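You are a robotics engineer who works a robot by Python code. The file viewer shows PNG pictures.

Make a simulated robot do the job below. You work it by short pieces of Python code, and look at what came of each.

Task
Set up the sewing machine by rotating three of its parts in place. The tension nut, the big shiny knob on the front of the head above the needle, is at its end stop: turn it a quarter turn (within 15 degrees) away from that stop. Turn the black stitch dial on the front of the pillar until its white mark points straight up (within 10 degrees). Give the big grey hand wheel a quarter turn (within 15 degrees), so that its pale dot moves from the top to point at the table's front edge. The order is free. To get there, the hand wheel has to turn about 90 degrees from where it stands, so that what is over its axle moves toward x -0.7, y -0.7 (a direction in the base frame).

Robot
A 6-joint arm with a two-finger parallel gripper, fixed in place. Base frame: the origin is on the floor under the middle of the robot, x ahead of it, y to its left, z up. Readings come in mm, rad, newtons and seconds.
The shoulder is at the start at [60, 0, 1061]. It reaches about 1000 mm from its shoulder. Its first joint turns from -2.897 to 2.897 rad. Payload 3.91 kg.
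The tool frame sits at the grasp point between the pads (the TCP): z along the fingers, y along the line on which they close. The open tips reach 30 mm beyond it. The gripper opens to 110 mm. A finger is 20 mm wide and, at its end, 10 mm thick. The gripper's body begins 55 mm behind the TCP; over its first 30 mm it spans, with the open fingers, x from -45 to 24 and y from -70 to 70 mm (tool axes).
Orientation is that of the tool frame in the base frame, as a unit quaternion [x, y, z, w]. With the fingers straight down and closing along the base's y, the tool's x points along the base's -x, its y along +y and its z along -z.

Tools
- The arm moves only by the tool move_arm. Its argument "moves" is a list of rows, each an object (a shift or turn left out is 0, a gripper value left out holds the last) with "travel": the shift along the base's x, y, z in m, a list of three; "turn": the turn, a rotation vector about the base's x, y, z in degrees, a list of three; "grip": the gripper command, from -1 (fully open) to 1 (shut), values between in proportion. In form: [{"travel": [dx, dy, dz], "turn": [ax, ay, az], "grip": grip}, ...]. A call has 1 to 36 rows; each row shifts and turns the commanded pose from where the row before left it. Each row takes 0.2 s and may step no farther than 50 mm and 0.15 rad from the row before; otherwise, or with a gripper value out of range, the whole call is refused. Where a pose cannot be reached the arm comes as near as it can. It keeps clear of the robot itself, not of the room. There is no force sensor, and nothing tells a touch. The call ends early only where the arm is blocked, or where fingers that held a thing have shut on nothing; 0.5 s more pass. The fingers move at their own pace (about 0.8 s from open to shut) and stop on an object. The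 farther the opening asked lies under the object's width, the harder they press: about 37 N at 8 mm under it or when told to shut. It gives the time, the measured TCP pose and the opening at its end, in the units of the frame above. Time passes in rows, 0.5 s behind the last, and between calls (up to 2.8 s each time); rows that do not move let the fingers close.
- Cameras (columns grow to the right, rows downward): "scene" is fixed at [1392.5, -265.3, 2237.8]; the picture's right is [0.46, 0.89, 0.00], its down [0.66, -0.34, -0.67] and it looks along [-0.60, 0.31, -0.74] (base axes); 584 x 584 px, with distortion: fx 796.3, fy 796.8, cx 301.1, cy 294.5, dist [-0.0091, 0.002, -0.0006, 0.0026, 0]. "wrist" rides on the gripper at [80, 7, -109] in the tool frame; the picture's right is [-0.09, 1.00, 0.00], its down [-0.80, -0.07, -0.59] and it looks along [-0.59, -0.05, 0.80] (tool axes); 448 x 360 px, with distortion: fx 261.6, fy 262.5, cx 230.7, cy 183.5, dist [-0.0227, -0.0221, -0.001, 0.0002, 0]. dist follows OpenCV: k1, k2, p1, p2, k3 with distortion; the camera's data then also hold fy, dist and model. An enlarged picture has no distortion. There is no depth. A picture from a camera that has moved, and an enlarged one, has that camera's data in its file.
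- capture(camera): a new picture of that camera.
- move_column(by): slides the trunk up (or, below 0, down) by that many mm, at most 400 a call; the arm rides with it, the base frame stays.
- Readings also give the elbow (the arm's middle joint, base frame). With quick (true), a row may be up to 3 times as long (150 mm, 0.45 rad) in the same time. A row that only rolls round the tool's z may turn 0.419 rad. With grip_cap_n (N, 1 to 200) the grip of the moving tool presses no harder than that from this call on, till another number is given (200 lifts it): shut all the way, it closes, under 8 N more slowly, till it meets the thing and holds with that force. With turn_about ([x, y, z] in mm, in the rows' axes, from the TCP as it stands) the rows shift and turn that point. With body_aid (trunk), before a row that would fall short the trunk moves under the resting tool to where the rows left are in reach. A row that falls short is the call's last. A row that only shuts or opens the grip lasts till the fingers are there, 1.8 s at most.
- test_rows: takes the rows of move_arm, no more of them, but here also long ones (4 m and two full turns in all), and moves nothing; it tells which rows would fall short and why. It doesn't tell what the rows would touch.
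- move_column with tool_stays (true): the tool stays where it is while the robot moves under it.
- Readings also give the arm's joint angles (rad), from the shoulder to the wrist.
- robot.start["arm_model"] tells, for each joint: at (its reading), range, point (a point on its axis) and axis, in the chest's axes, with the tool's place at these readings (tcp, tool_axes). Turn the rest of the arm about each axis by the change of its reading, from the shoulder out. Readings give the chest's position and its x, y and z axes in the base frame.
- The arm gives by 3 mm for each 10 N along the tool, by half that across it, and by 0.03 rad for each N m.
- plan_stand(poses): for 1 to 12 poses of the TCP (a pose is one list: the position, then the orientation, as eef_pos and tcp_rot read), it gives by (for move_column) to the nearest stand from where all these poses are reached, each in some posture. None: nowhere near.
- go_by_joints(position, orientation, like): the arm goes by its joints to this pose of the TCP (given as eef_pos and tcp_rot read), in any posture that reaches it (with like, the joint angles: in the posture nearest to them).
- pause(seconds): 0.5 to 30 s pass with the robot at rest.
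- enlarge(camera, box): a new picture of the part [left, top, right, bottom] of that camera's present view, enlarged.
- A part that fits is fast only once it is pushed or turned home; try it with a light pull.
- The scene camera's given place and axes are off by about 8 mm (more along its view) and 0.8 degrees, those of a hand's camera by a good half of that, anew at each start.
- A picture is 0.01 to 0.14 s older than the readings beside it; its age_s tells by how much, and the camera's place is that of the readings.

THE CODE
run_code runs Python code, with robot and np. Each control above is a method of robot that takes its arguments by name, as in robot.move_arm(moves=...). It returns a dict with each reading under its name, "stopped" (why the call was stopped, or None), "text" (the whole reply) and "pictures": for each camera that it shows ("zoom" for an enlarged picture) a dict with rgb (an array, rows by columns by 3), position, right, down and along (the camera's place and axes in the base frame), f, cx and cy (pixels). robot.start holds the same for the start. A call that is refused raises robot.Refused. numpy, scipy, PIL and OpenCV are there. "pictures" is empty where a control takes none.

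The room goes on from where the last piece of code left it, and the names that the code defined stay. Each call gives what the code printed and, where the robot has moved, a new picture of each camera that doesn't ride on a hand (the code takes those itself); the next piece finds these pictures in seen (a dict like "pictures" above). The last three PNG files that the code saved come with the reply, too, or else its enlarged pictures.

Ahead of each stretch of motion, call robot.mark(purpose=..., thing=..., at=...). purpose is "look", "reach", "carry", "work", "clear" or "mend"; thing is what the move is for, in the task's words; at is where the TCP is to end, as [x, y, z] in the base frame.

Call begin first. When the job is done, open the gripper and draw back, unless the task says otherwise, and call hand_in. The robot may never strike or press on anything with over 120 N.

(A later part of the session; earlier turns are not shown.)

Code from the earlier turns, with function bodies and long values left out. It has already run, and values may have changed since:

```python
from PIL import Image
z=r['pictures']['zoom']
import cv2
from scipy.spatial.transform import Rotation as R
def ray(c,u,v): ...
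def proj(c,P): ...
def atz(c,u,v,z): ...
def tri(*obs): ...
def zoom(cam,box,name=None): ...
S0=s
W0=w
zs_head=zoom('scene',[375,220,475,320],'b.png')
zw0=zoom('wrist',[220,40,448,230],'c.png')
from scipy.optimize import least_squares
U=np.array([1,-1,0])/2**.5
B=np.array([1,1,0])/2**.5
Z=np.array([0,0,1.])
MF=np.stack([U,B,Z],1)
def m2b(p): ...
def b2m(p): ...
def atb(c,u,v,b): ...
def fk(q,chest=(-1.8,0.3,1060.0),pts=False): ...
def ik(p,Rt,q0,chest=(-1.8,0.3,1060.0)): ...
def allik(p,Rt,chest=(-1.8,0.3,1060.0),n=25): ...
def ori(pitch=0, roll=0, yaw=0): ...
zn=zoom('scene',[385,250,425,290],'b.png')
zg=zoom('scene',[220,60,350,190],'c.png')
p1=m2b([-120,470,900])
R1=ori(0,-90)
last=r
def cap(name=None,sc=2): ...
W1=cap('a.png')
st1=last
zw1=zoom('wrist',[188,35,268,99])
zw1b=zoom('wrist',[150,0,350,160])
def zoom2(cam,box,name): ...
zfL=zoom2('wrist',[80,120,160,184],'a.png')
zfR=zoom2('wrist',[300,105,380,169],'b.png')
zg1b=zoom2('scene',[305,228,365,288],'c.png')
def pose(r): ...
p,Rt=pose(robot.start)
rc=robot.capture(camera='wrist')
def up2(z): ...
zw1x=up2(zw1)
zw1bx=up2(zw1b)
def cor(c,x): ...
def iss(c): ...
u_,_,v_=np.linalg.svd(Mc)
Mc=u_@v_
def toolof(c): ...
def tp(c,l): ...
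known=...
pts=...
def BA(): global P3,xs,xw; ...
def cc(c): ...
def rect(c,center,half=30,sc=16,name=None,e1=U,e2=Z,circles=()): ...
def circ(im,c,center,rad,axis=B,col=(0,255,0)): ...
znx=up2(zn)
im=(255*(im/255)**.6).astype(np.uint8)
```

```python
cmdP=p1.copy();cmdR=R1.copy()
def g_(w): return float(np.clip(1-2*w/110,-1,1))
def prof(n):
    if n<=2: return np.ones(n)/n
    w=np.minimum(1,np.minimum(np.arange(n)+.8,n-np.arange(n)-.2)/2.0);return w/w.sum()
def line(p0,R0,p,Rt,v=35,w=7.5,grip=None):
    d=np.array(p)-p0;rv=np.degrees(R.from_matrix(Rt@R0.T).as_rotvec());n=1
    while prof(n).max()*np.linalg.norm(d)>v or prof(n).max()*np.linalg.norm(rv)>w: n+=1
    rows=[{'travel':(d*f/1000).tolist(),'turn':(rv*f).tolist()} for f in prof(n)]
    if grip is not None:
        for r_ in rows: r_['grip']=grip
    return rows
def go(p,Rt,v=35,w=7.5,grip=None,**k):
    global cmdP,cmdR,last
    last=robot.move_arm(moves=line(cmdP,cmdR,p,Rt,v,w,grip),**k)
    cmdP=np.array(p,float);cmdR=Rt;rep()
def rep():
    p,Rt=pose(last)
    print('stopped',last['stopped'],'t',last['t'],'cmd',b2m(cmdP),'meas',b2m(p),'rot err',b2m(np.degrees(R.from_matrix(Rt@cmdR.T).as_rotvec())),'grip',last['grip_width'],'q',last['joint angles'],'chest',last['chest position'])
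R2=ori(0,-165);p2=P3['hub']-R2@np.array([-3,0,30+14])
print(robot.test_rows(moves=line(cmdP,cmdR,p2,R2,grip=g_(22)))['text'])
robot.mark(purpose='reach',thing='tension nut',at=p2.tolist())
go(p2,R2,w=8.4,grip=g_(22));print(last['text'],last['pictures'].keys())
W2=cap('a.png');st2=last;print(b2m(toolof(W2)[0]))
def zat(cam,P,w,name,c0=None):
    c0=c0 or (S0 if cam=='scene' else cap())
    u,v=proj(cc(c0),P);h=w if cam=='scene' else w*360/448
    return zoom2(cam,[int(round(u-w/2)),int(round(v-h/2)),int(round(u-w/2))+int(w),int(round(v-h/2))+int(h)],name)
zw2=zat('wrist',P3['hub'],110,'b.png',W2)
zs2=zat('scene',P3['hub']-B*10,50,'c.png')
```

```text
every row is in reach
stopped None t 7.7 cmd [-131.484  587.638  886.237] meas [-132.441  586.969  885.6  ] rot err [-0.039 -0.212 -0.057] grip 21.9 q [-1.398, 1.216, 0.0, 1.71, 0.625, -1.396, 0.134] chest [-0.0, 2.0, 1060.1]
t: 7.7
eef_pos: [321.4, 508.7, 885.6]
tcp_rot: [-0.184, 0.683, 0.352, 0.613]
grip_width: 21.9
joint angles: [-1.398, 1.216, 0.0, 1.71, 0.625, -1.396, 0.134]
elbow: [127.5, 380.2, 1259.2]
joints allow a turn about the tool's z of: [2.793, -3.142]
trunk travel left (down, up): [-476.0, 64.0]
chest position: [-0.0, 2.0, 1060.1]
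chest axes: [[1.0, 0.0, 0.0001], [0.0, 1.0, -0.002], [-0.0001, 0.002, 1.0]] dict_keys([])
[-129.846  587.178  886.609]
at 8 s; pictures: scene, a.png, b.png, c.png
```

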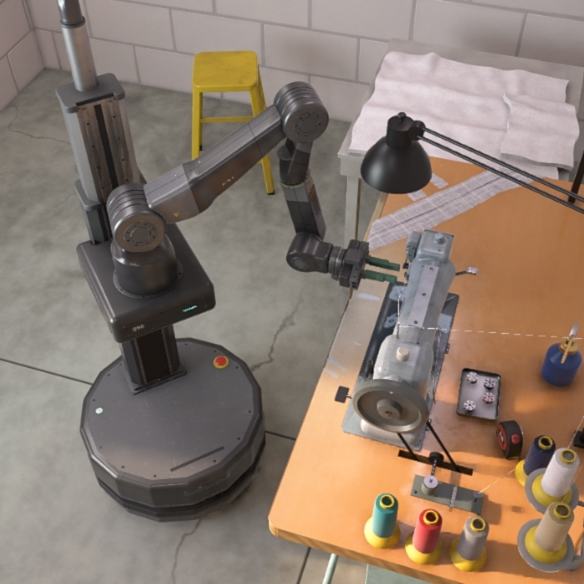

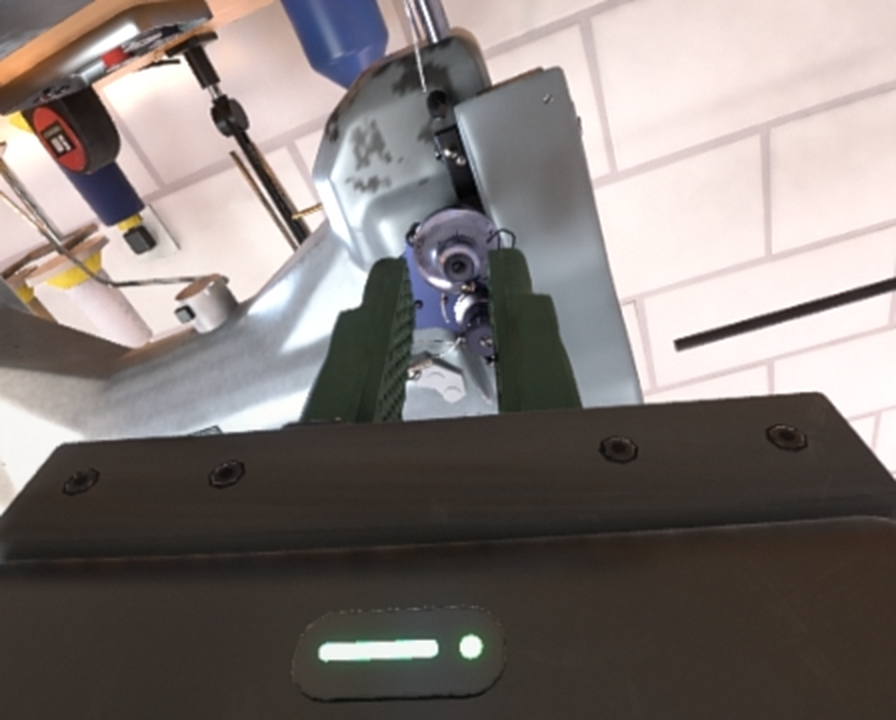

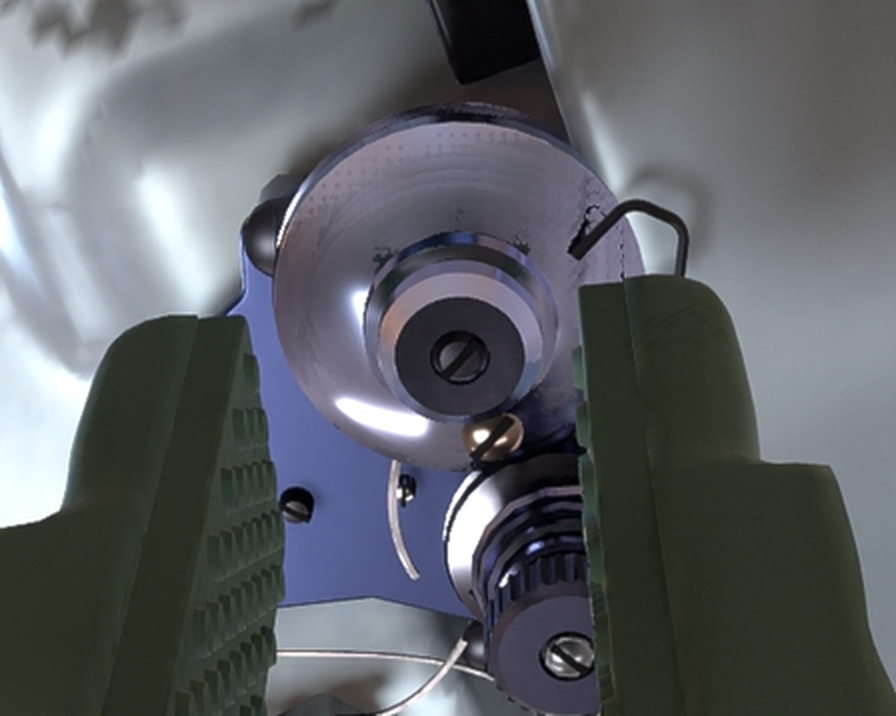

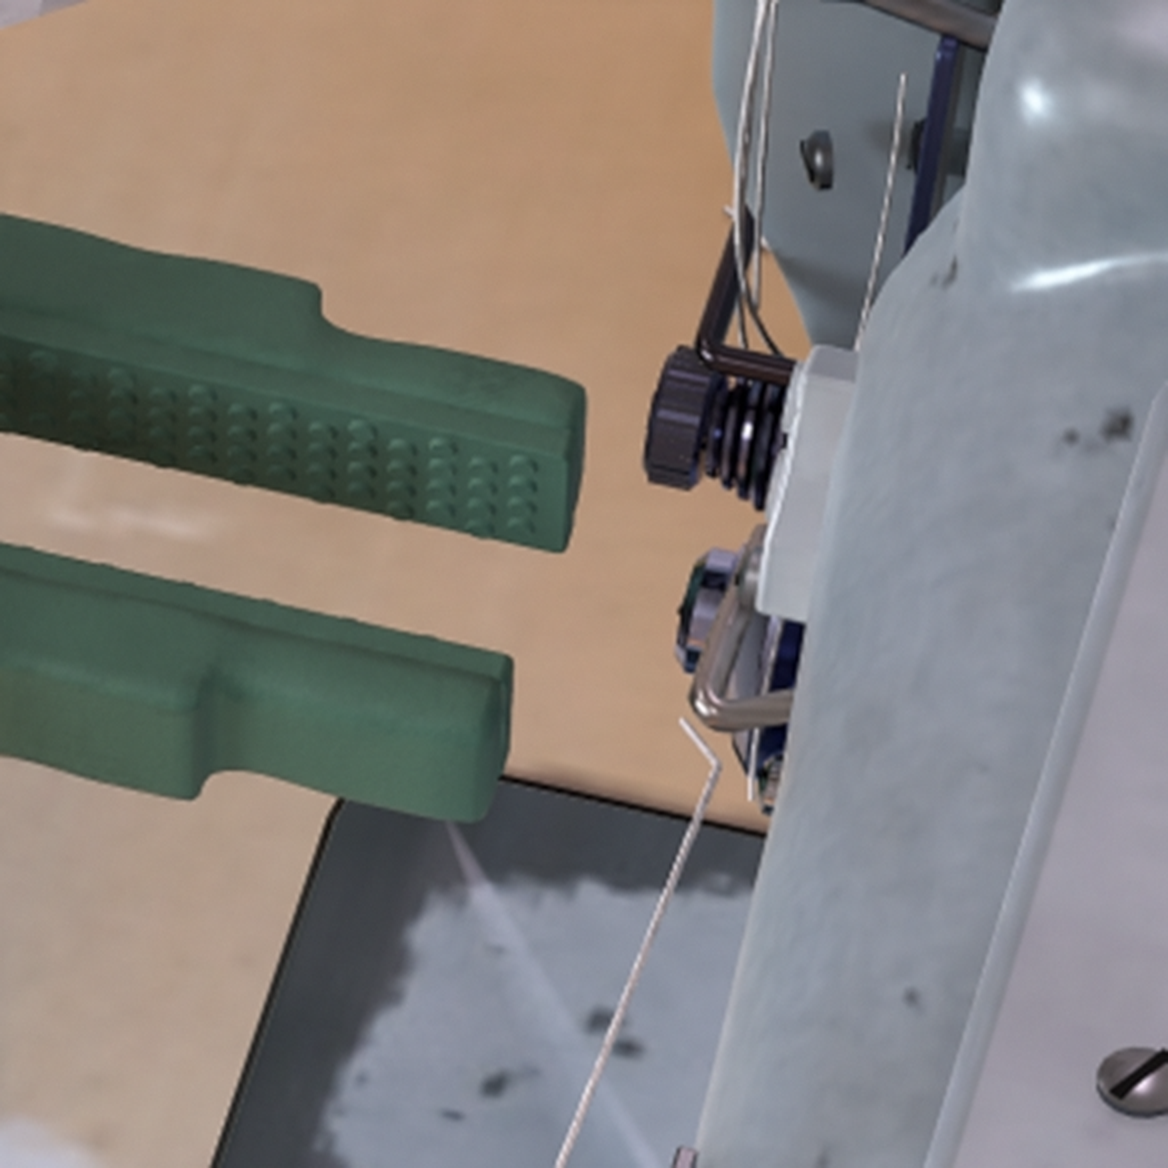

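```python
ST={'0':W0,'1':W1,'2':W2}
KN=[('1',zfL,[10,-55,30],(555,172),4),('1',zfL,[-10,-55,30],(662,490),4),('1',zfR,[10,55,30],(238,156),4),('1',zfR,[-10,55,30],(198,492),4),
('1',zg1b,[10,-55,30],(868,932),5),('1',zg1b,[-10,-55,30],(826,1043),5),('1',zg1b,[10,55,30],(905,288),5),('1',zg1b,[-10,55,30],(862,399),5),
('0',zg,[10,55,30],(376,464),3),('0',zg,[-10,55,30],(397,483),3),('0',zg,[-10,-55,30],(188,549),3),
('2',zw2,[10,-11,30],(247,315),3),('2',zw2,[10,11,30],(579,285),3),
('2',zs2,[10,11,30],(566,553),3),('2',zs2,[-10,11,30],(568,458),3),('2',zs2,[-10,-11,30],(513,657),3)]
pts['hub']+=[(zw2,460,358,2),(zs2,688,612,4)]
pts['small']+=[(zw2,568,656,3),(zs2,659,420,4)]
pts['screw']=[(zw1x,423,368,3),(zw2,494,440,3)]
pts['s1']=[(zw1x,500,572,3),(zw2,296,505,3)]
pts['gs']=[(zw1bx,100,123,2),(W2,273.5,49,1)]
def stof(c):
    for k,w in ST.items():
        if np.abs(np.array(w['position'])-c['position']).max()<1.0 and np.abs(np.array(w['right'])-c['right']).max()<.01: return k
def stx(k,y):
    p,Rt=toolof(ST[k]);Q=R.from_rotvec(np.radians(y[3:])).as_matrix();return p,Rt,Q,y[:3]
def camc(c,xs,xw,Y):
    if iss(c): return cor(c,xs)
    d=cor(c,xw);k=stof(c)
    if k in Y:
        p,Rt,Q,t=stx(k,Y[k]);d['position']=p+t+Q@(d['position']-p)
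        for a in ['right','down','along']: d[a]=Q@d[a]
    return d
def BA(show=None,pr=False):
    global xs,xw,P3,YY
    names=list(pts);P0=[tri(*[o[:3] for o in pts[n]])[0] for n in names];ks=list(ST);o=12+6*len(ks)
    def f(x):
        xs,xw=x[:6],x[6:12];res=list(xs/np.array([6,6,12,.6,.6,.6]))+list(xw/np.array([4,4,6,.35,.35,.35]))
        Y={k:x[12+6*i:18+6*i] for i,k in enumerate(ks)}
        for k in ks: res+=list(Y[k]/np.array([.6,.6,.6,.12,.12,.12]))
        for k,c,l,uv,s in KN:
            p,Rt,Q,t=stx(k,Y[k]);res+=list((proj(camc(c,xs,xw,Y),p+t+Q@Rt@np.array(l,float))-uv)/s)
        for i,n in enumerate(names):
            for c,u,v,s in pts[n]: res+=list((proj(camc(c,xs,xw,Y),x[o+3*i:o+3+3*i])-(u,v))/s)
        return np.array(res)
    r=least_squares(f,np.r_[np.zeros(o),np.ravel(P0)],method='lm')
    xs,xw=r.x[:6],r.x[6:12];C=np.linalg.inv(r.jac.T@r.jac);YY={k:r.x[12+6*i:18+6*i] for i,k in enumerate(ks)}
    P3={n:r.x[o+3*i:o+3+3*i] for i,n in enumerate(names)}
    print('xs',xs,'xw',xw,'rms',np.sqrt(np.mean(r.fun**2)),'max',np.abs(r.fun).max())
    if pr: print(np.round(r.fun,1))
    for i,n in enumerate(names):
        if show is None or n in show: print(n,b2m(P3[n]),np.sqrt(np.diag(MF.T@C[o+3*i:o+3+3*i,o+3*i:o+3+3*i]@MF)))
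def cc(c): return camc(c,xs,xw,YY)
def tool(k):
    p,Rt,Q,t=stx(k,YY[k]);return p+t,Q@Rt
BA(pr=True)
p,Rt=tool('2');print(b2m(p),'hub in tool',Rt.T@(P3['hub']-p),'small',Rt.T@(P3['small']-p))
print(b2m(np.degrees(R.from_matrix(Rt@cmdR.T).as_rotvec())))
im=zw2['rgb'].copy()
for d,rr in [(0,5.1),(1.4,6.5),(4.5,6.7),(5.5,7.7),(9,15.3)]: circ(im,zw2,P3['hub']+B*d,rr)
Image.fromarray(im).save('a.png')
a=rect(zw1x,P3['hub']+B*4,22,12);b=rect(zw2,P3['hub']+B*4,22,12);Image.fromarray(np.hstack([a,b])).save('b.png')
```

```text
xs [ -3.57   -1.367 -11.684  -0.016  -0.226  -0.12 ] xw [3.181 6.548 5.768 0.177 0.01  0.337] rms 0.8301714149989067 max 3.2234139637261783
[-0.6 -0.2 -1.  -0.  -0.4 -0.2  0.8  1.6  1.   0.5  0.   1.   0.8  0.6
 -0.6 -0.3 -0.1 -0.2 -0.4  0.2 -0.  -0.2 -0.6  0.5 -0.5 -0.7  0.6  0.5
  0.4 -0.2 -0.5 -0.2  1.1  0.7  0.7 -0.7  0.2  2.1  0.1 -1.1  0.1 -1.1
  0.3  0.8  0.2  1.  -0.8 -1.6 -1.5 -0.2 -0.1  0.1  2.8 -1.  -3.2 -0.1
 -1.1  2.7  0.2  1.9  1.  -3.1 -0.2  0.2  0.3  0.3 -0.1 -0.  -0.1 -0.7
  0.2 -0.2  0.  -0.3 -0.4 -0.2 -0.2 -0.7 -0.4  0.4  0.3 -1.2  0.4 -0.5
 -0.4  1.1  0.7 -0.5 -0.6 -0.2 -0.1  0.1  0.1  0.  -0.3  0.2  0.1 -0.
  0.1 -0.1  0.   0.1  0.1 -0.  -0.1 -0.6 -0.5  0.2  0.1  0.1  0.1 -0.1]
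small [-131.397  625.957  915.253] [0.53  0.599 0.527]
hub [-131.416  631.371  889.18 ] [0.516 0.612 0.516]
wtip [-152.061  629.053  927.098] [0.636 0.96  0.639]
wbend [-128.958  630.014  927.443] [0.675 0.955 0.657]
bedFL [-221.174  588.73   761.134] [2.559 2.18  4.141]
bedRL [-221.682  760.467  764.234] [2.856 2.465 3.944]
paint [-150.202  544.989  760.727] [1.953 3.021 3.431]
screw [-130.579  637.2    899.823] [0.552 1.009 0.574]
s1 [-109.558  647.548  904.972] [0.601 1.14  0.614]
gs [-171.394  641.741  853.542] [0.607 1.856 0.617]
[-129.756  586.705  886.962] hub in tool [-1.757  2.17  44.665] small [-26.947   8.879  39.228]
[-0.05  -0.05   0.022]
at 8 s; pictures: a.png, b.png
```

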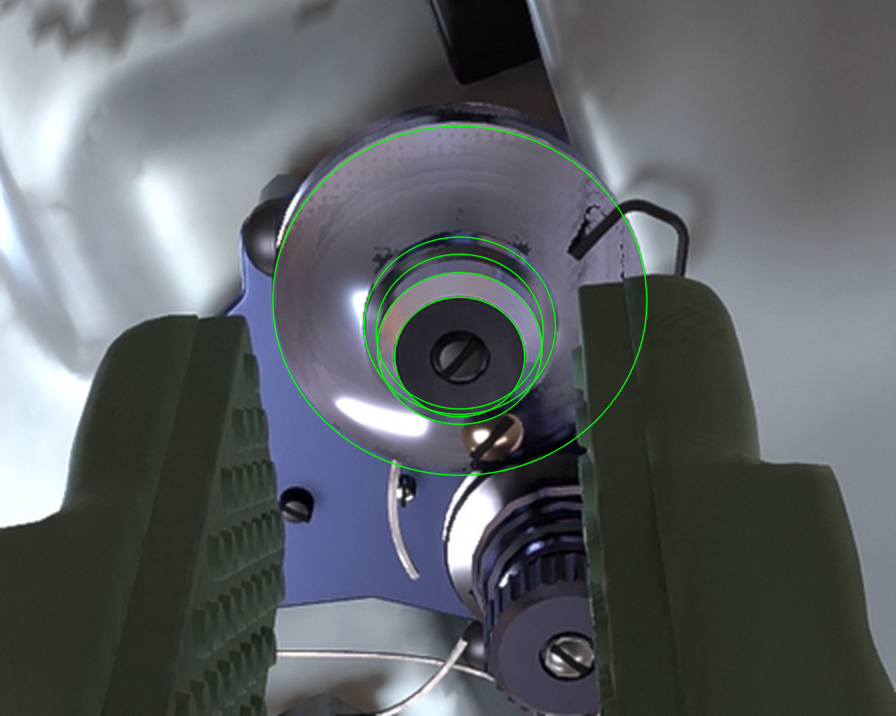

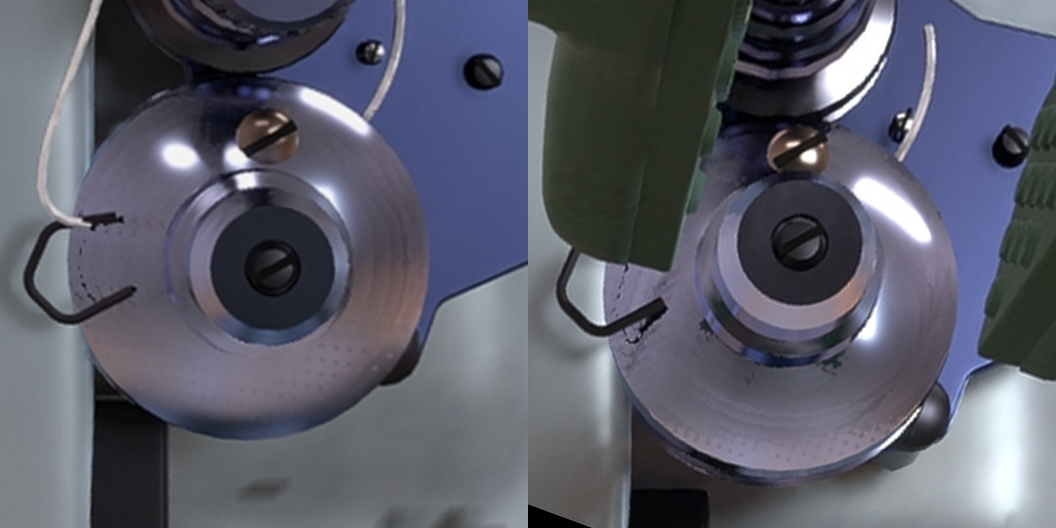

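```python
KN=[(k,c,[l[0],np.sign(l[1])*(abs(l[1])+.6),l[2]],uv,s) for k,c,l,uv,s in KN]
BA(show=['hub','small','screw'])
p,Rt=tool('2');h=Rt.T@(P3['hub']-p);print(h)
hl=np.array([-3,0,30-4.7])
p3=cmdP+cmdR@(h-hl)
robot.mark(purpose='reach',thing='tension nut',at=p3.tolist())
go(p3,cmdR,v=8)
W3=cap();ST['3']=W3;print(b2m(toolof(W3)[0]))
go(p3,cmdR,grip=1,grip_cap_n=12)
W4=cap();ST['4']=W4;print(b2m(toolof(W4)[0]))
zw4=zat('wrist',P3['hub'],100,'a.png',W4)
zs4=zat('scene',P3['hub']-B*10,50,'b.png')
```

```text
xs [ -3.004  -0.663 -16.526  -0.003  -0.25   -0.167] xw [ 3.339  6.809  4.052  0.155 -0.027  0.329] rms 0.5287525848254525 max 1.7021557697687633
small [-131.525  626.22   915.386] [0.531 0.6   0.528]
hub [-131.547  631.702  889.096] [0.517 0.613 0.517]
screw [-130.7    637.557  899.82 ] [0.553 1.013 0.575]
[-1.809  2.221 44.755]
stopped None t 8.7 cmd [-133.937  607.092  885.661] meas [-132.3    603.657  885.   ] rot err [ 0.129 -0.281  0.072] grip 22.0 q [-1.377, 1.22, 0.0, 1.669, 0.606, -1.363, 0.117] chest [-0.6, 1.0, 1061.3]
[-132.677  602.999  885.943]
stopped None t 11.0 cmd [-133.937  607.092  885.661] meas [-133.431  603.94   884.9  ] rot err [ 0.409 -0.027  0.098] grip 11.8 q [-1.379, 1.222, 0.0, 1.667, 0.606, -1.368, 0.119] chest [-0.6, 1.3, 1061.3]
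[-132.509  604.093  886.641]
at 11 s; pictures: scene, a.png, b.png
```

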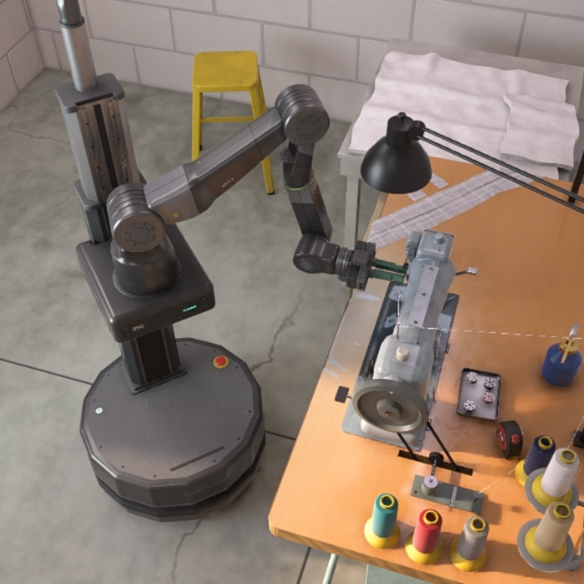

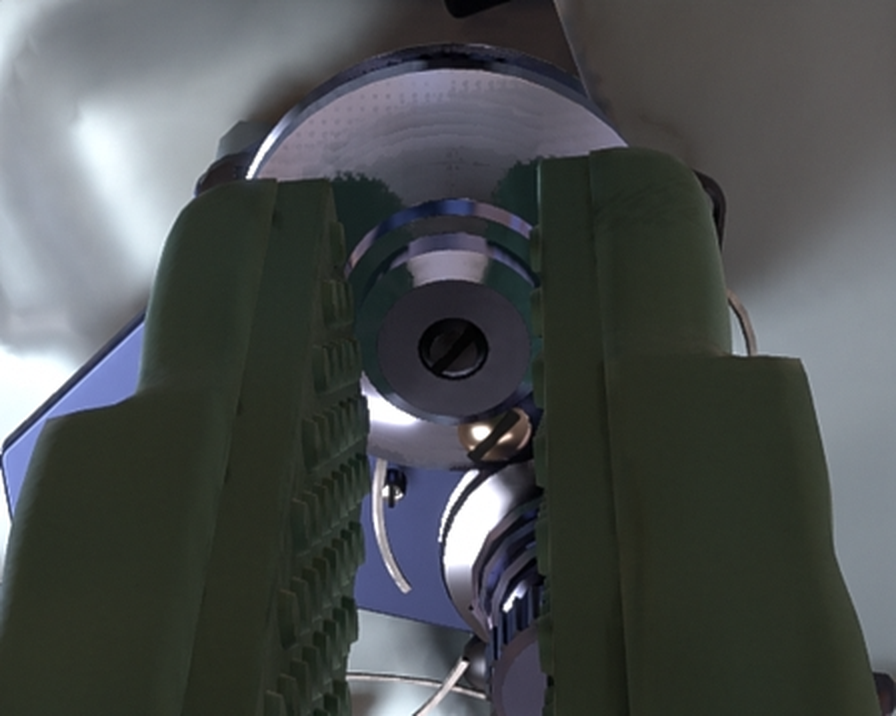

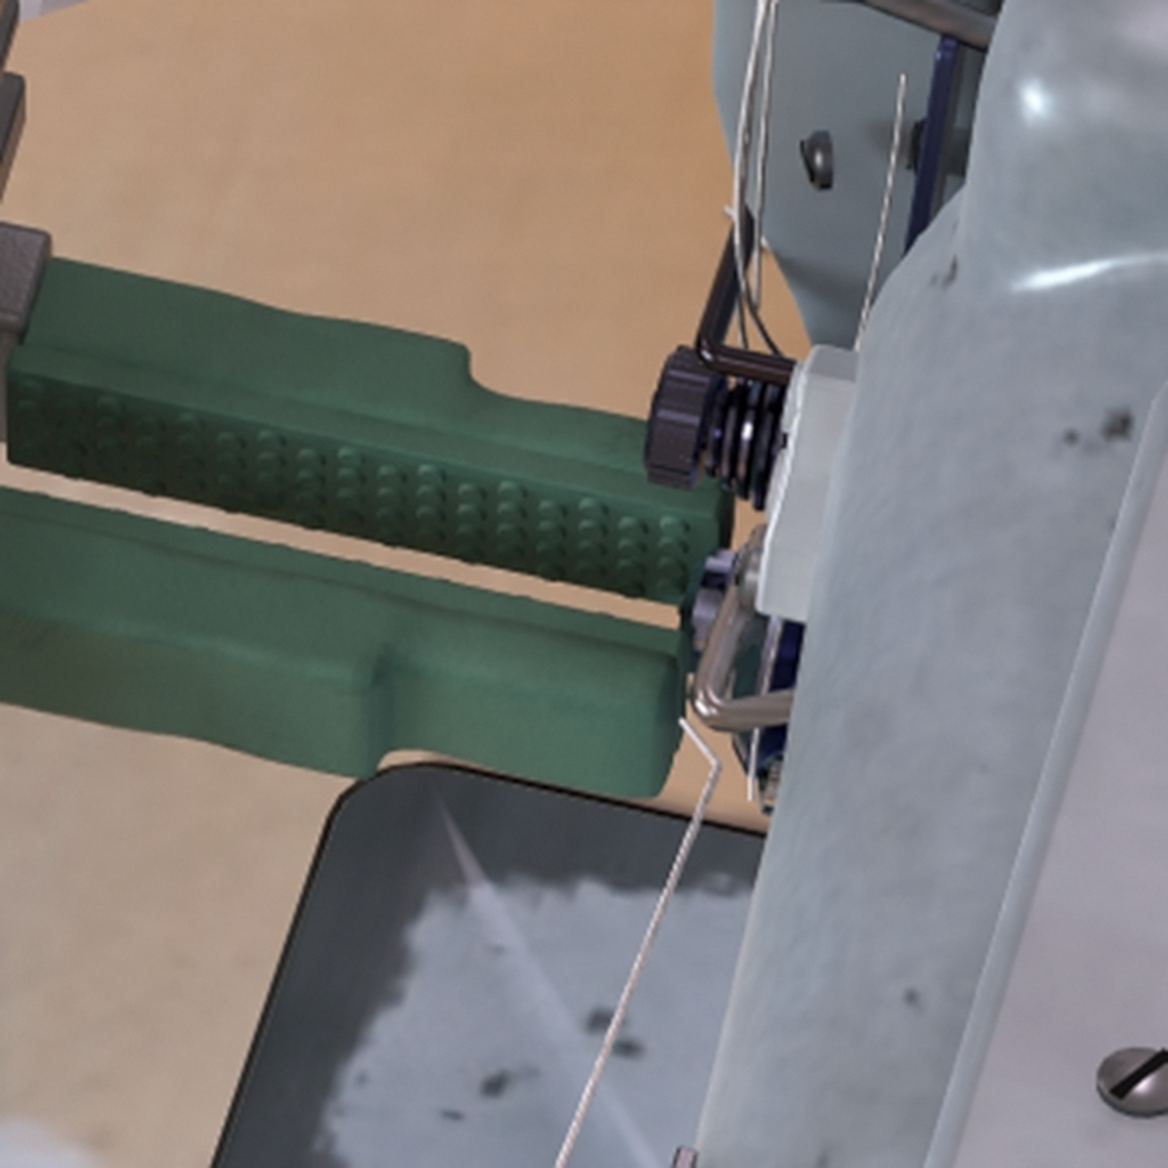

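```python
for w_ in [W2,W3,W4,cap()]:
    p,Rt=toolof(w_);print(b2m(p),b2m(np.degrees(R.from_matrix(Rt@cmdR.T).as_rotvec())))
pts['hub'].append((zw4,454,349,2));pts['screw'].append((zw4,494,437,3))
KN+=[('4',zs4,[-10,-6.5,30],(682,633),4),('4',zs4,[-10,6.5,30],(718,516),4)]
pts['gcor']=[(zw1bx,97,257,3),(W2,227,52,1)]
BA(show=['hub','gcor','gs'])
p,Rt=tool('4');print(Rt.T@(P3['hub']-p))
Image.fromarray(W3['rgb'][90:200,160:298]).resize((966,770),Image.LANCZOS).save('a.png')
zz=zoom2('wrist',[150,30,350,190],'b.png')
def atu(c,u,v,uu):
    o,d=ray(cc(c),u,v);return b2m(o+d*(uu-o@U)/(d@U))
for px in [(714,20),(714,90),(730,160),(770,250),(810,345)]: print(atu(zs4,*px,-146),atu(zs4,*px,-178))
```

```text
[-129.846  587.178  886.609] [-0.06  -0.128  0.05 ]
[-132.677  602.999  885.943] [ 0.189 -0.047  0.108]
[-132.509  604.093  886.641] [ 0.341 -0.068  0.154]
[-132.509  604.093  886.641] [ 0.341 -0.068  0.154]
xs [ -2.609  -0.328 -18.79    0.001  -0.255  -0.202] xw [3.238 6.88  4.05  0.181 0.005 0.339] rms 0.5268896969696666 max 1.7199432101981642
hub [-131.685  632.155  889.154] [0.406 0.525 0.42 ]
gs [-171.985  643.02   853.162] [0.523 1.853 0.546]
gcor [-146.148  646.05   845.957] [0.643 2.471 0.597]
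[-2.488 -0.072 28.765]
[-146.     625.023  957.235] [-178.     620.857  926.104]
[-146.     625.952  947.764] [-178.     621.809  916.406]
[-146.     628.473  938.703] [-178.     624.391  907.127]
[-146.     633.67   927.554] [-178.     629.713  895.71 ]
[-146.     638.979  915.623] [-178.     635.148  883.492]
at 11 s; pictures: a.png, b.png
```

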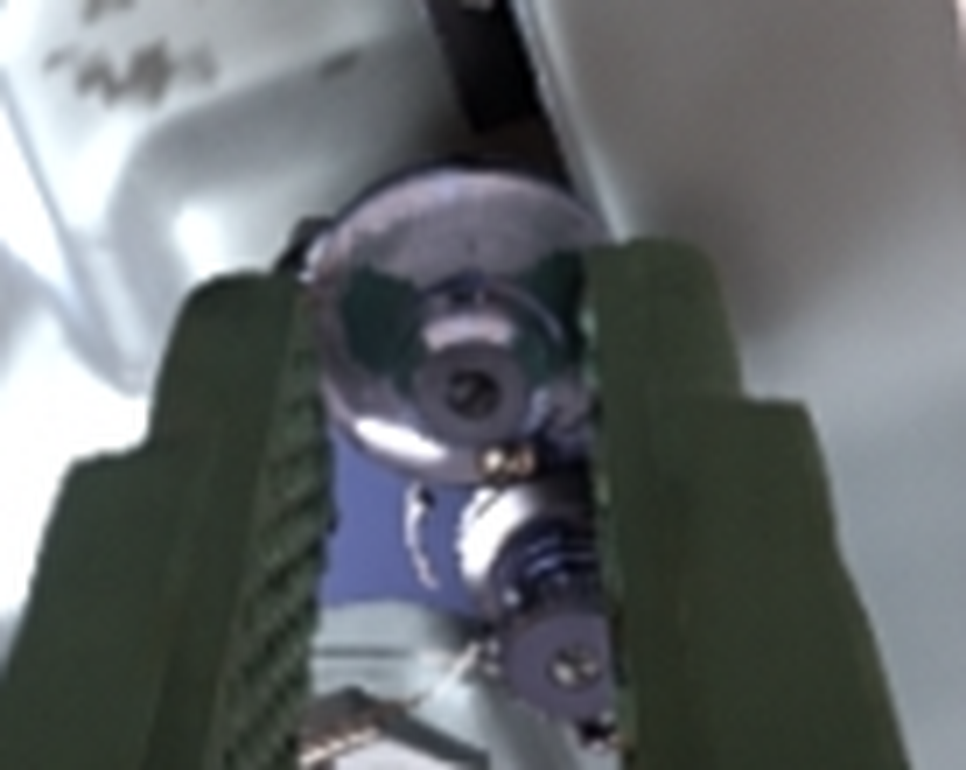

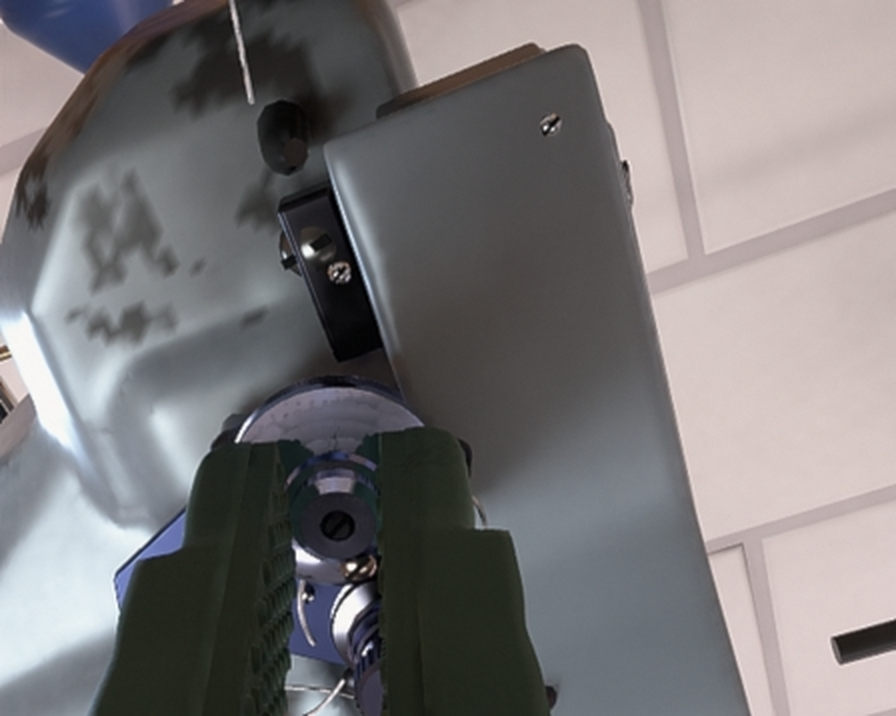

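```python
def rows_of(poses,grip=None):
    rows=[];p0,R0=cmdP,cmdR
    for i,(p,Rt) in enumerate(poses):
        r_={'travel':((p-p0)/1000).tolist(),'turn':np.degrees(R.from_matrix(Rt@R0.T).as_rotvec()).tolist()}
        if grip is not None: r_['grip']=grip[i] if isinstance(grip,list) else grip
        rows.append(r_);p0,R0=p,Rt
    return rows
def run(poses,grip=None,**k):
    global cmdP,cmdR,last
    last=robot.move_arm(moves=rows_of(poses,grip),**k);cmdP,cmdR=poses[-1];rep()
def arc(C,ax,deg,step=7,shift=np.zeros(3),p0=None,R0=None):
    p0=cmdP if p0 is None else p0;R0=cmdR if R0 is None else R0
    n=1
    while prof(n).max()*abs(deg)>step:n+=1
    out=[]
    for f in np.cumsum(prof(n)):
        Q=R.from_rotvec(ax*np.radians(deg*f)).as_matrix();out.append((C+Q@(p0-C)+shift*f,Q@R0))
    return out
Cn=cmdP+cmdR@np.array([-3,0,0])
ps=arc(Cn,B,-18,6,shift=-B*1.2)
robot.mark(purpose='work',thing='tension nut',at=ps[-1][0].tolist())
run(ps)
W5=cap();ST['5']=W5;p,Rt=toolof(W5);print(b2m(p),b2m(np.degrees(R.from_matrix(Rt@cmdR.T).as_rotvec())))
zw5=zat('wrist',P3['hub'],100,'a.png',W5)
a=rect(zw4,P3['hub']+B*5.5,22,12);b=rect(zw5,P3['hub']+B*5.5,22,12);Image.fromarray(np.hstack([a,b])).save('b.png')
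zs5=zat('scene',P3['hub']-B*10,50,'c.png')
```

```text
stopped None t 12.4 cmd [-133.003  605.892  885.563] meas [-132.865  602.384  885.5  ] rot err [0.245 0.002 0.19 ] grip 11.5 q [-1.377, 1.222, 0.0, 1.67, 0.6, -1.368, -0.19] chest [-0.5, 1.3, 1061.3]
[-132.804  602.303  886.62 ] [0.247 0.11  0.408]
at 12 s; pictures: scene, a.png, b.png, c.png
```

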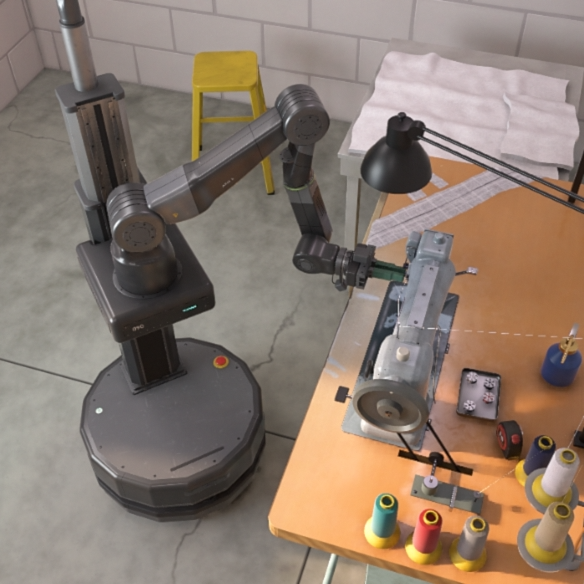

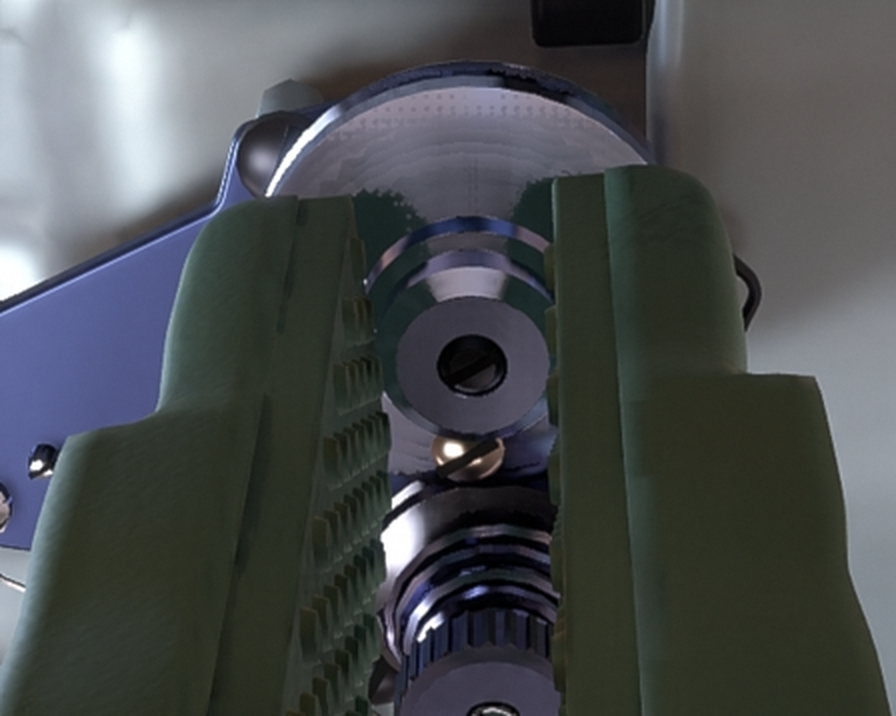

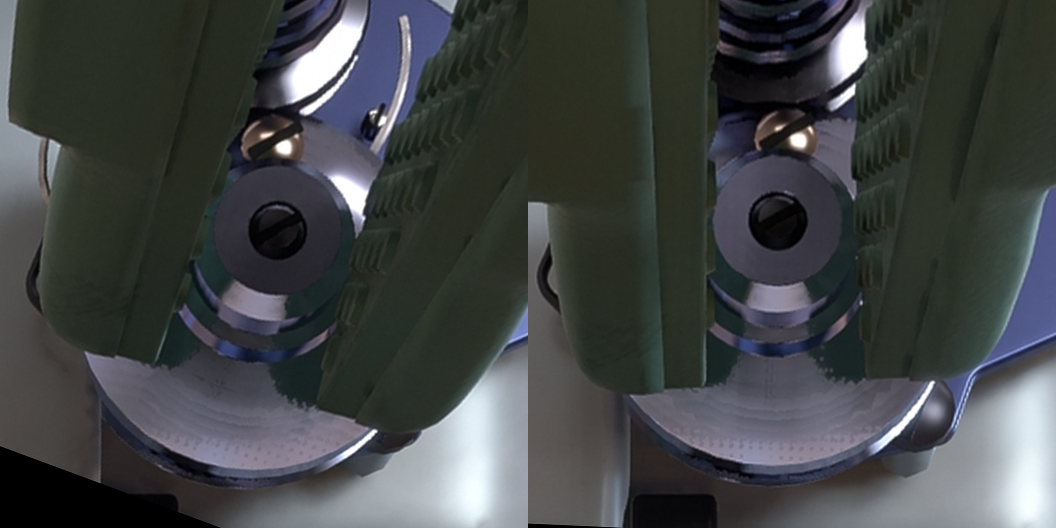

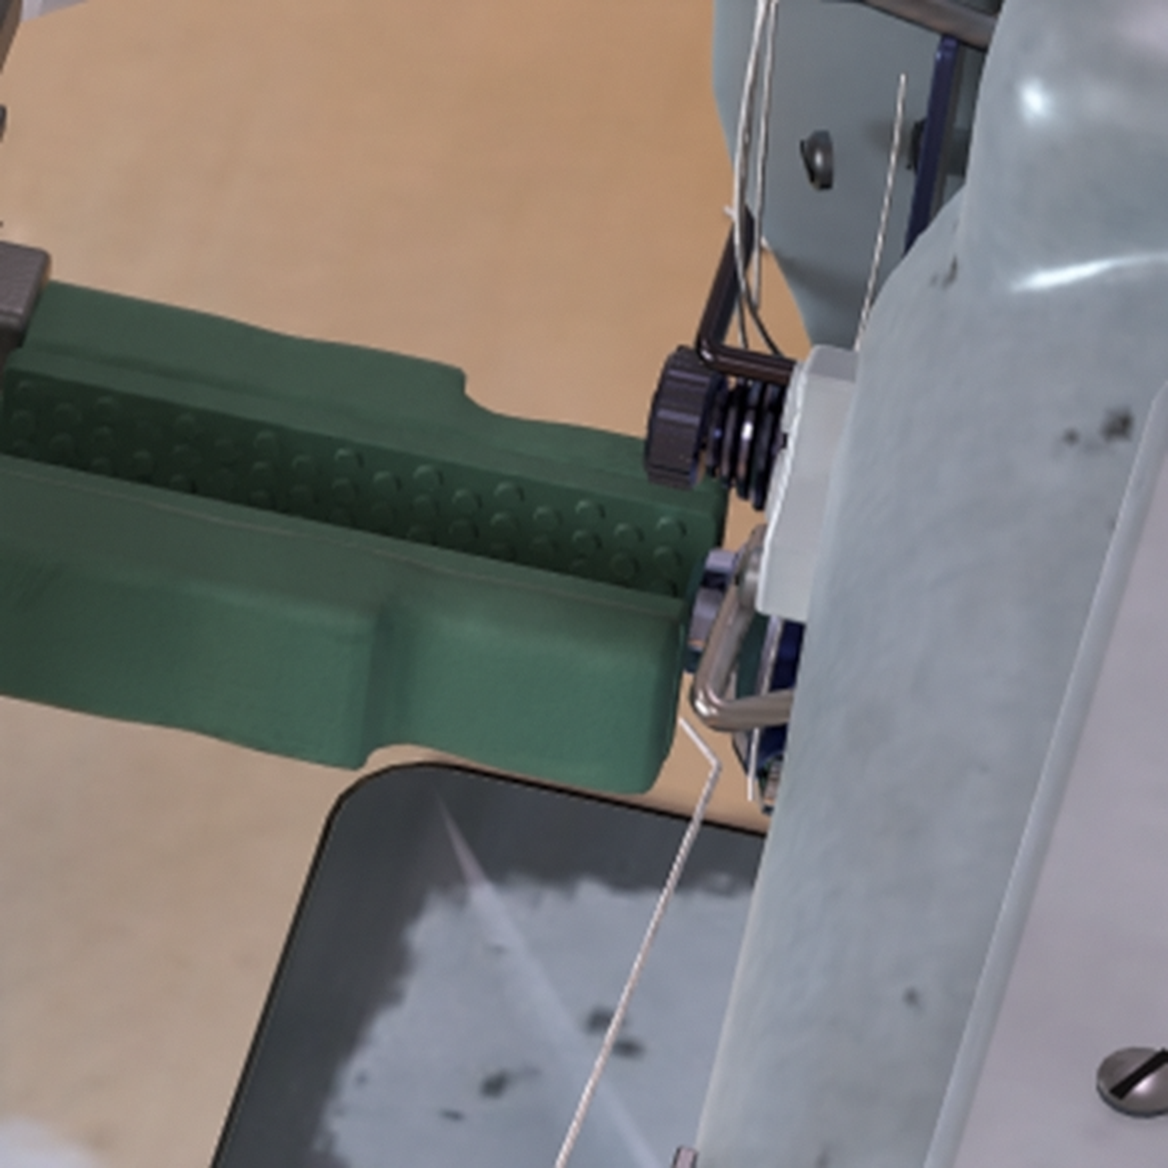

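```python
Cn=cmdP+cmdR@np.array([-2.7,0,0])
ps=arc(Cn,B,25,6)
robot.mark(purpose='work',thing='tension nut',at=ps[-1][0].tolist())
run(ps)
W6=cap();ST['6']=W6;p,Rt=toolof(W6);print(b2m(p),b2m(np.degrees(R.from_matrix(Rt@cmdR.T).as_rotvec())))
zw6=zat('wrist',P3['hub'],100,'a.png',W6)
a=rect(zw4,P3['hub']+B*5.5,22,12);b=rect(zw6,P3['hub']+B*5.5,22,12);Image.fromarray(np.hstack([a,b])).save('b.png')
zs6=zat('scene',P3['hub']-B*10,50,'c.png')
```

```text
stopped None t 13.8 cmd [-134.156  605.892  885.756] meas [-134.916  602.596  885.7  ] rot err [-0.15  -0.488  0.148] grip 11.1 q [-1.379, 1.216, 0.0, 1.672, 0.607, -1.36, 0.234] chest [-0.8, 1.4, 1061.2]
[-132.931  602.482  886.051] [-0.066 -0.356  0.195]
at 14 s; pictures: scene, a.png, b.png, c.png
```

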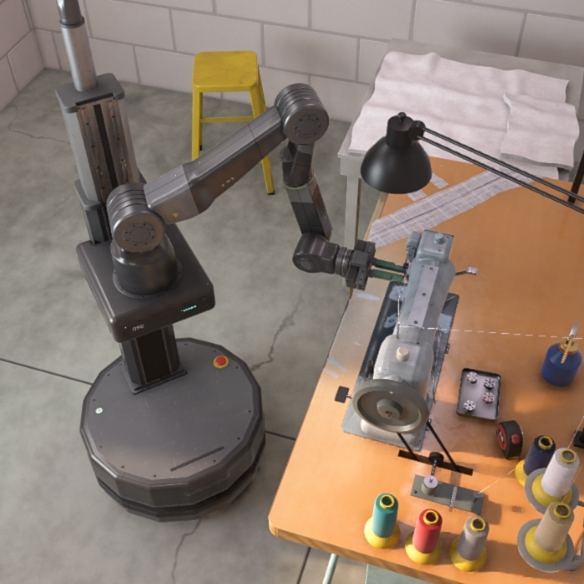

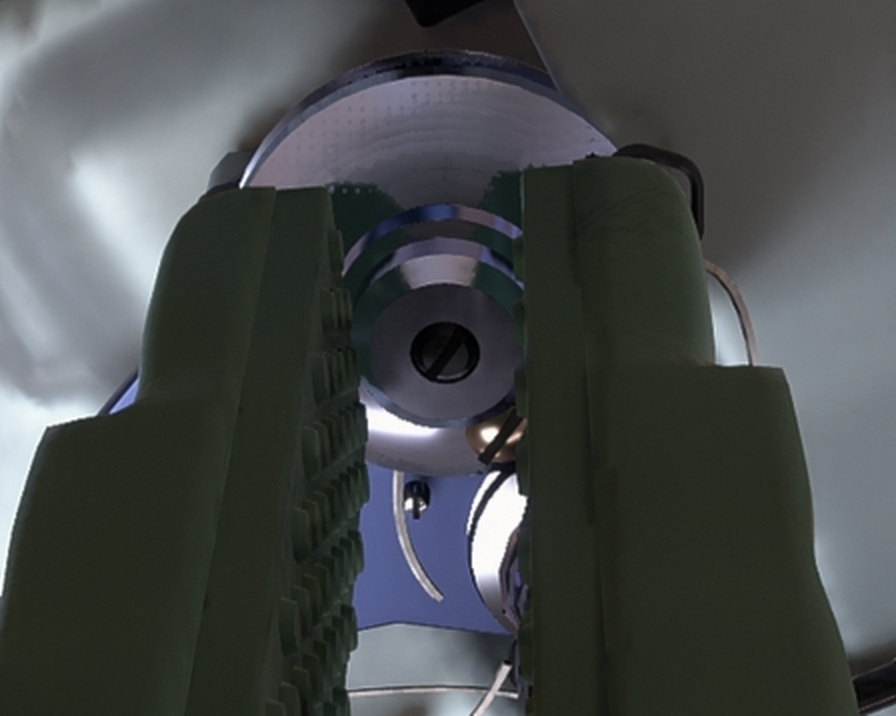

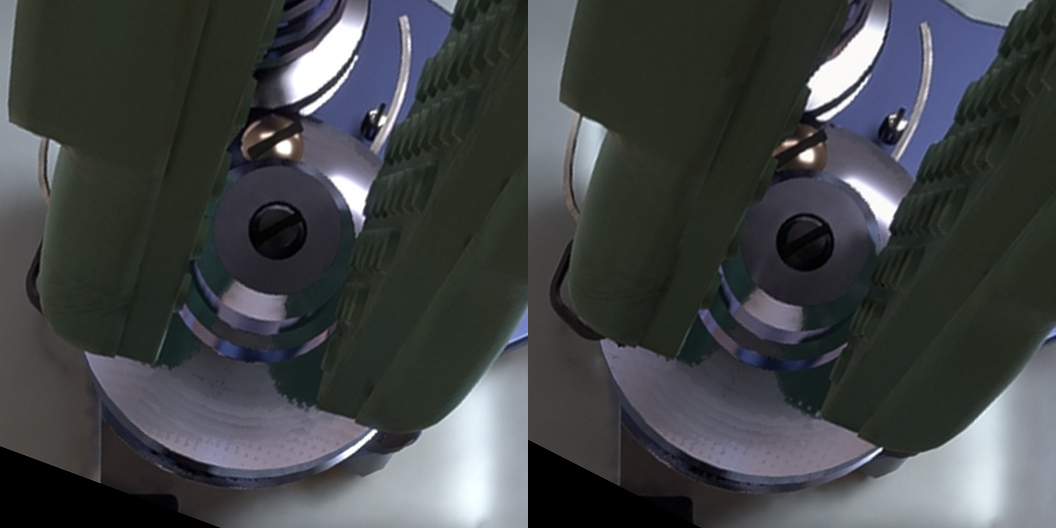

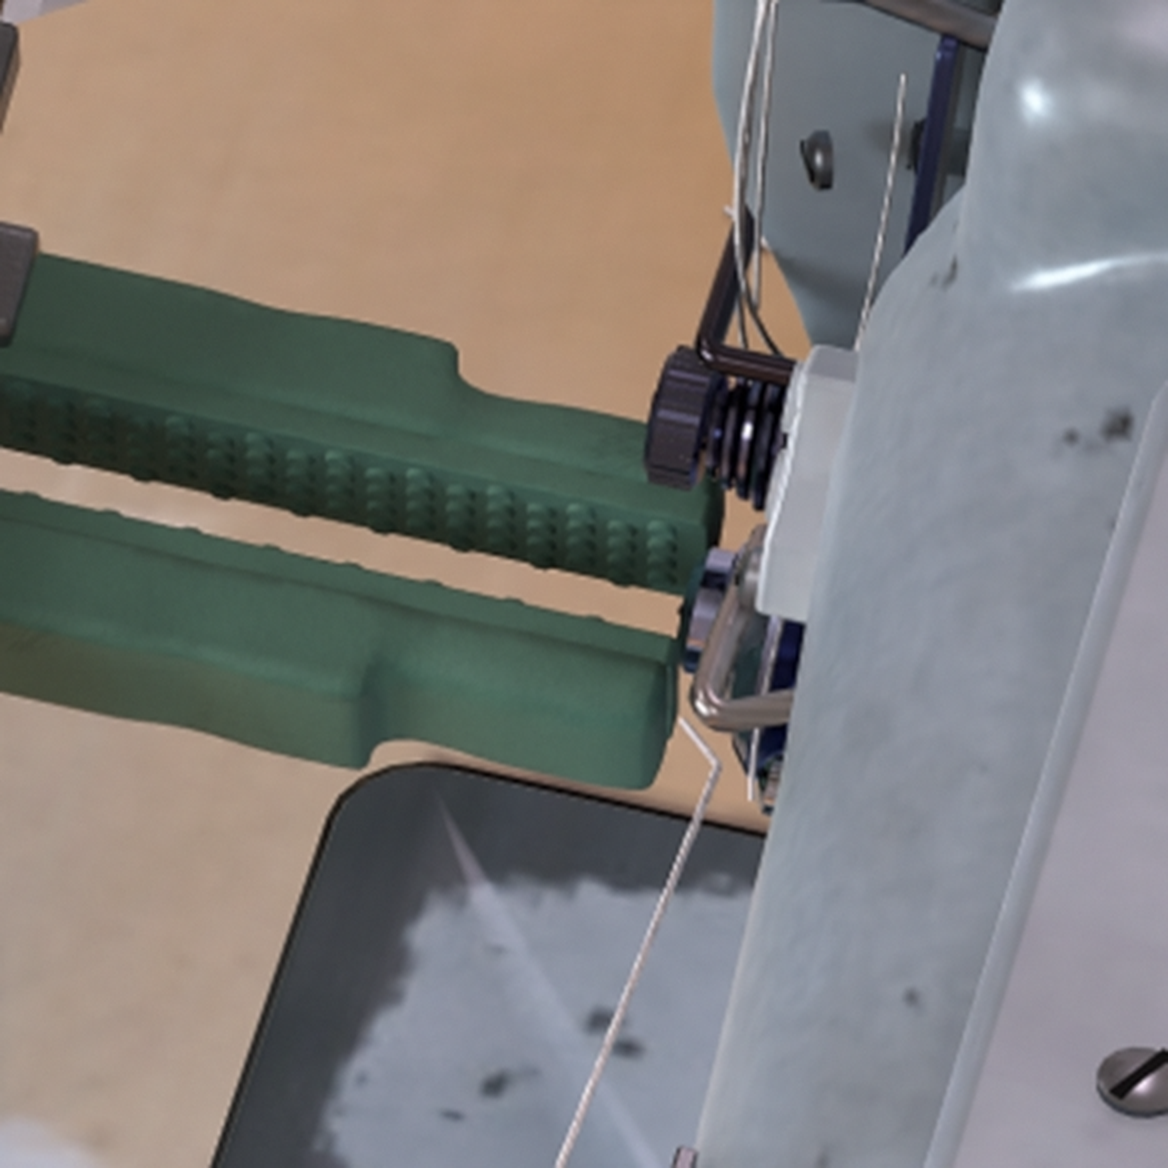

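```python
pts['hub']+=[(zw5,473,366,2),(zw6,445,352,2)]
BA(show=['hub'])
def enh(im,lo=2,hi=98):
    g=cv2.cvtColor(im,cv2.COLOR_RGB2GRAY).astype(np.float32)
    h=cv2.GaussianBlur(g,(0,0),1.2)-cv2.GaussianBlur(g,(0,0),12)
    return np.clip(128+h*9,0,255).astype(np.uint8)
ims=[rect(c,P3['hub'],7.5,32) for c in [zw2,zw4,zw5,zw6]]
Image.fromarray(np.vstack([np.hstack([np.clip(i*1.8,0,255).astype(np.uint8) for i in ims[:2]]),np.hstack([np.clip(i*1.8,0,255).astype(np.uint8) for i in ims[2:]])])).save('a.png')
ims=[rect(c,P3['hub']+B*8,17,16) for c in [zw2,zw4,zw5,zw6]]
Image.fromarray(np.vstack([np.hstack([enh(i) for i in ims[:2]]),np.hstack([enh(i) for i in ims[2:]])])).save('b.png')
Image.fromarray(rect(zw1bx,P3['hub']+B*8+Z*25+U*10,70,7)).save('c.png')
```

```text
xs [ -2.196  -0.441 -18.487  -0.     -0.263  -0.243] xw [3.246 7.027 4.064 0.238 0.002 0.336] rms 0.5369753249656977 max 1.7567477461849428
hub [-132.088  632.093  889.072] [0.313 0.504 0.355]
at 14 s; pictures: a.png, b.png, c.png
```

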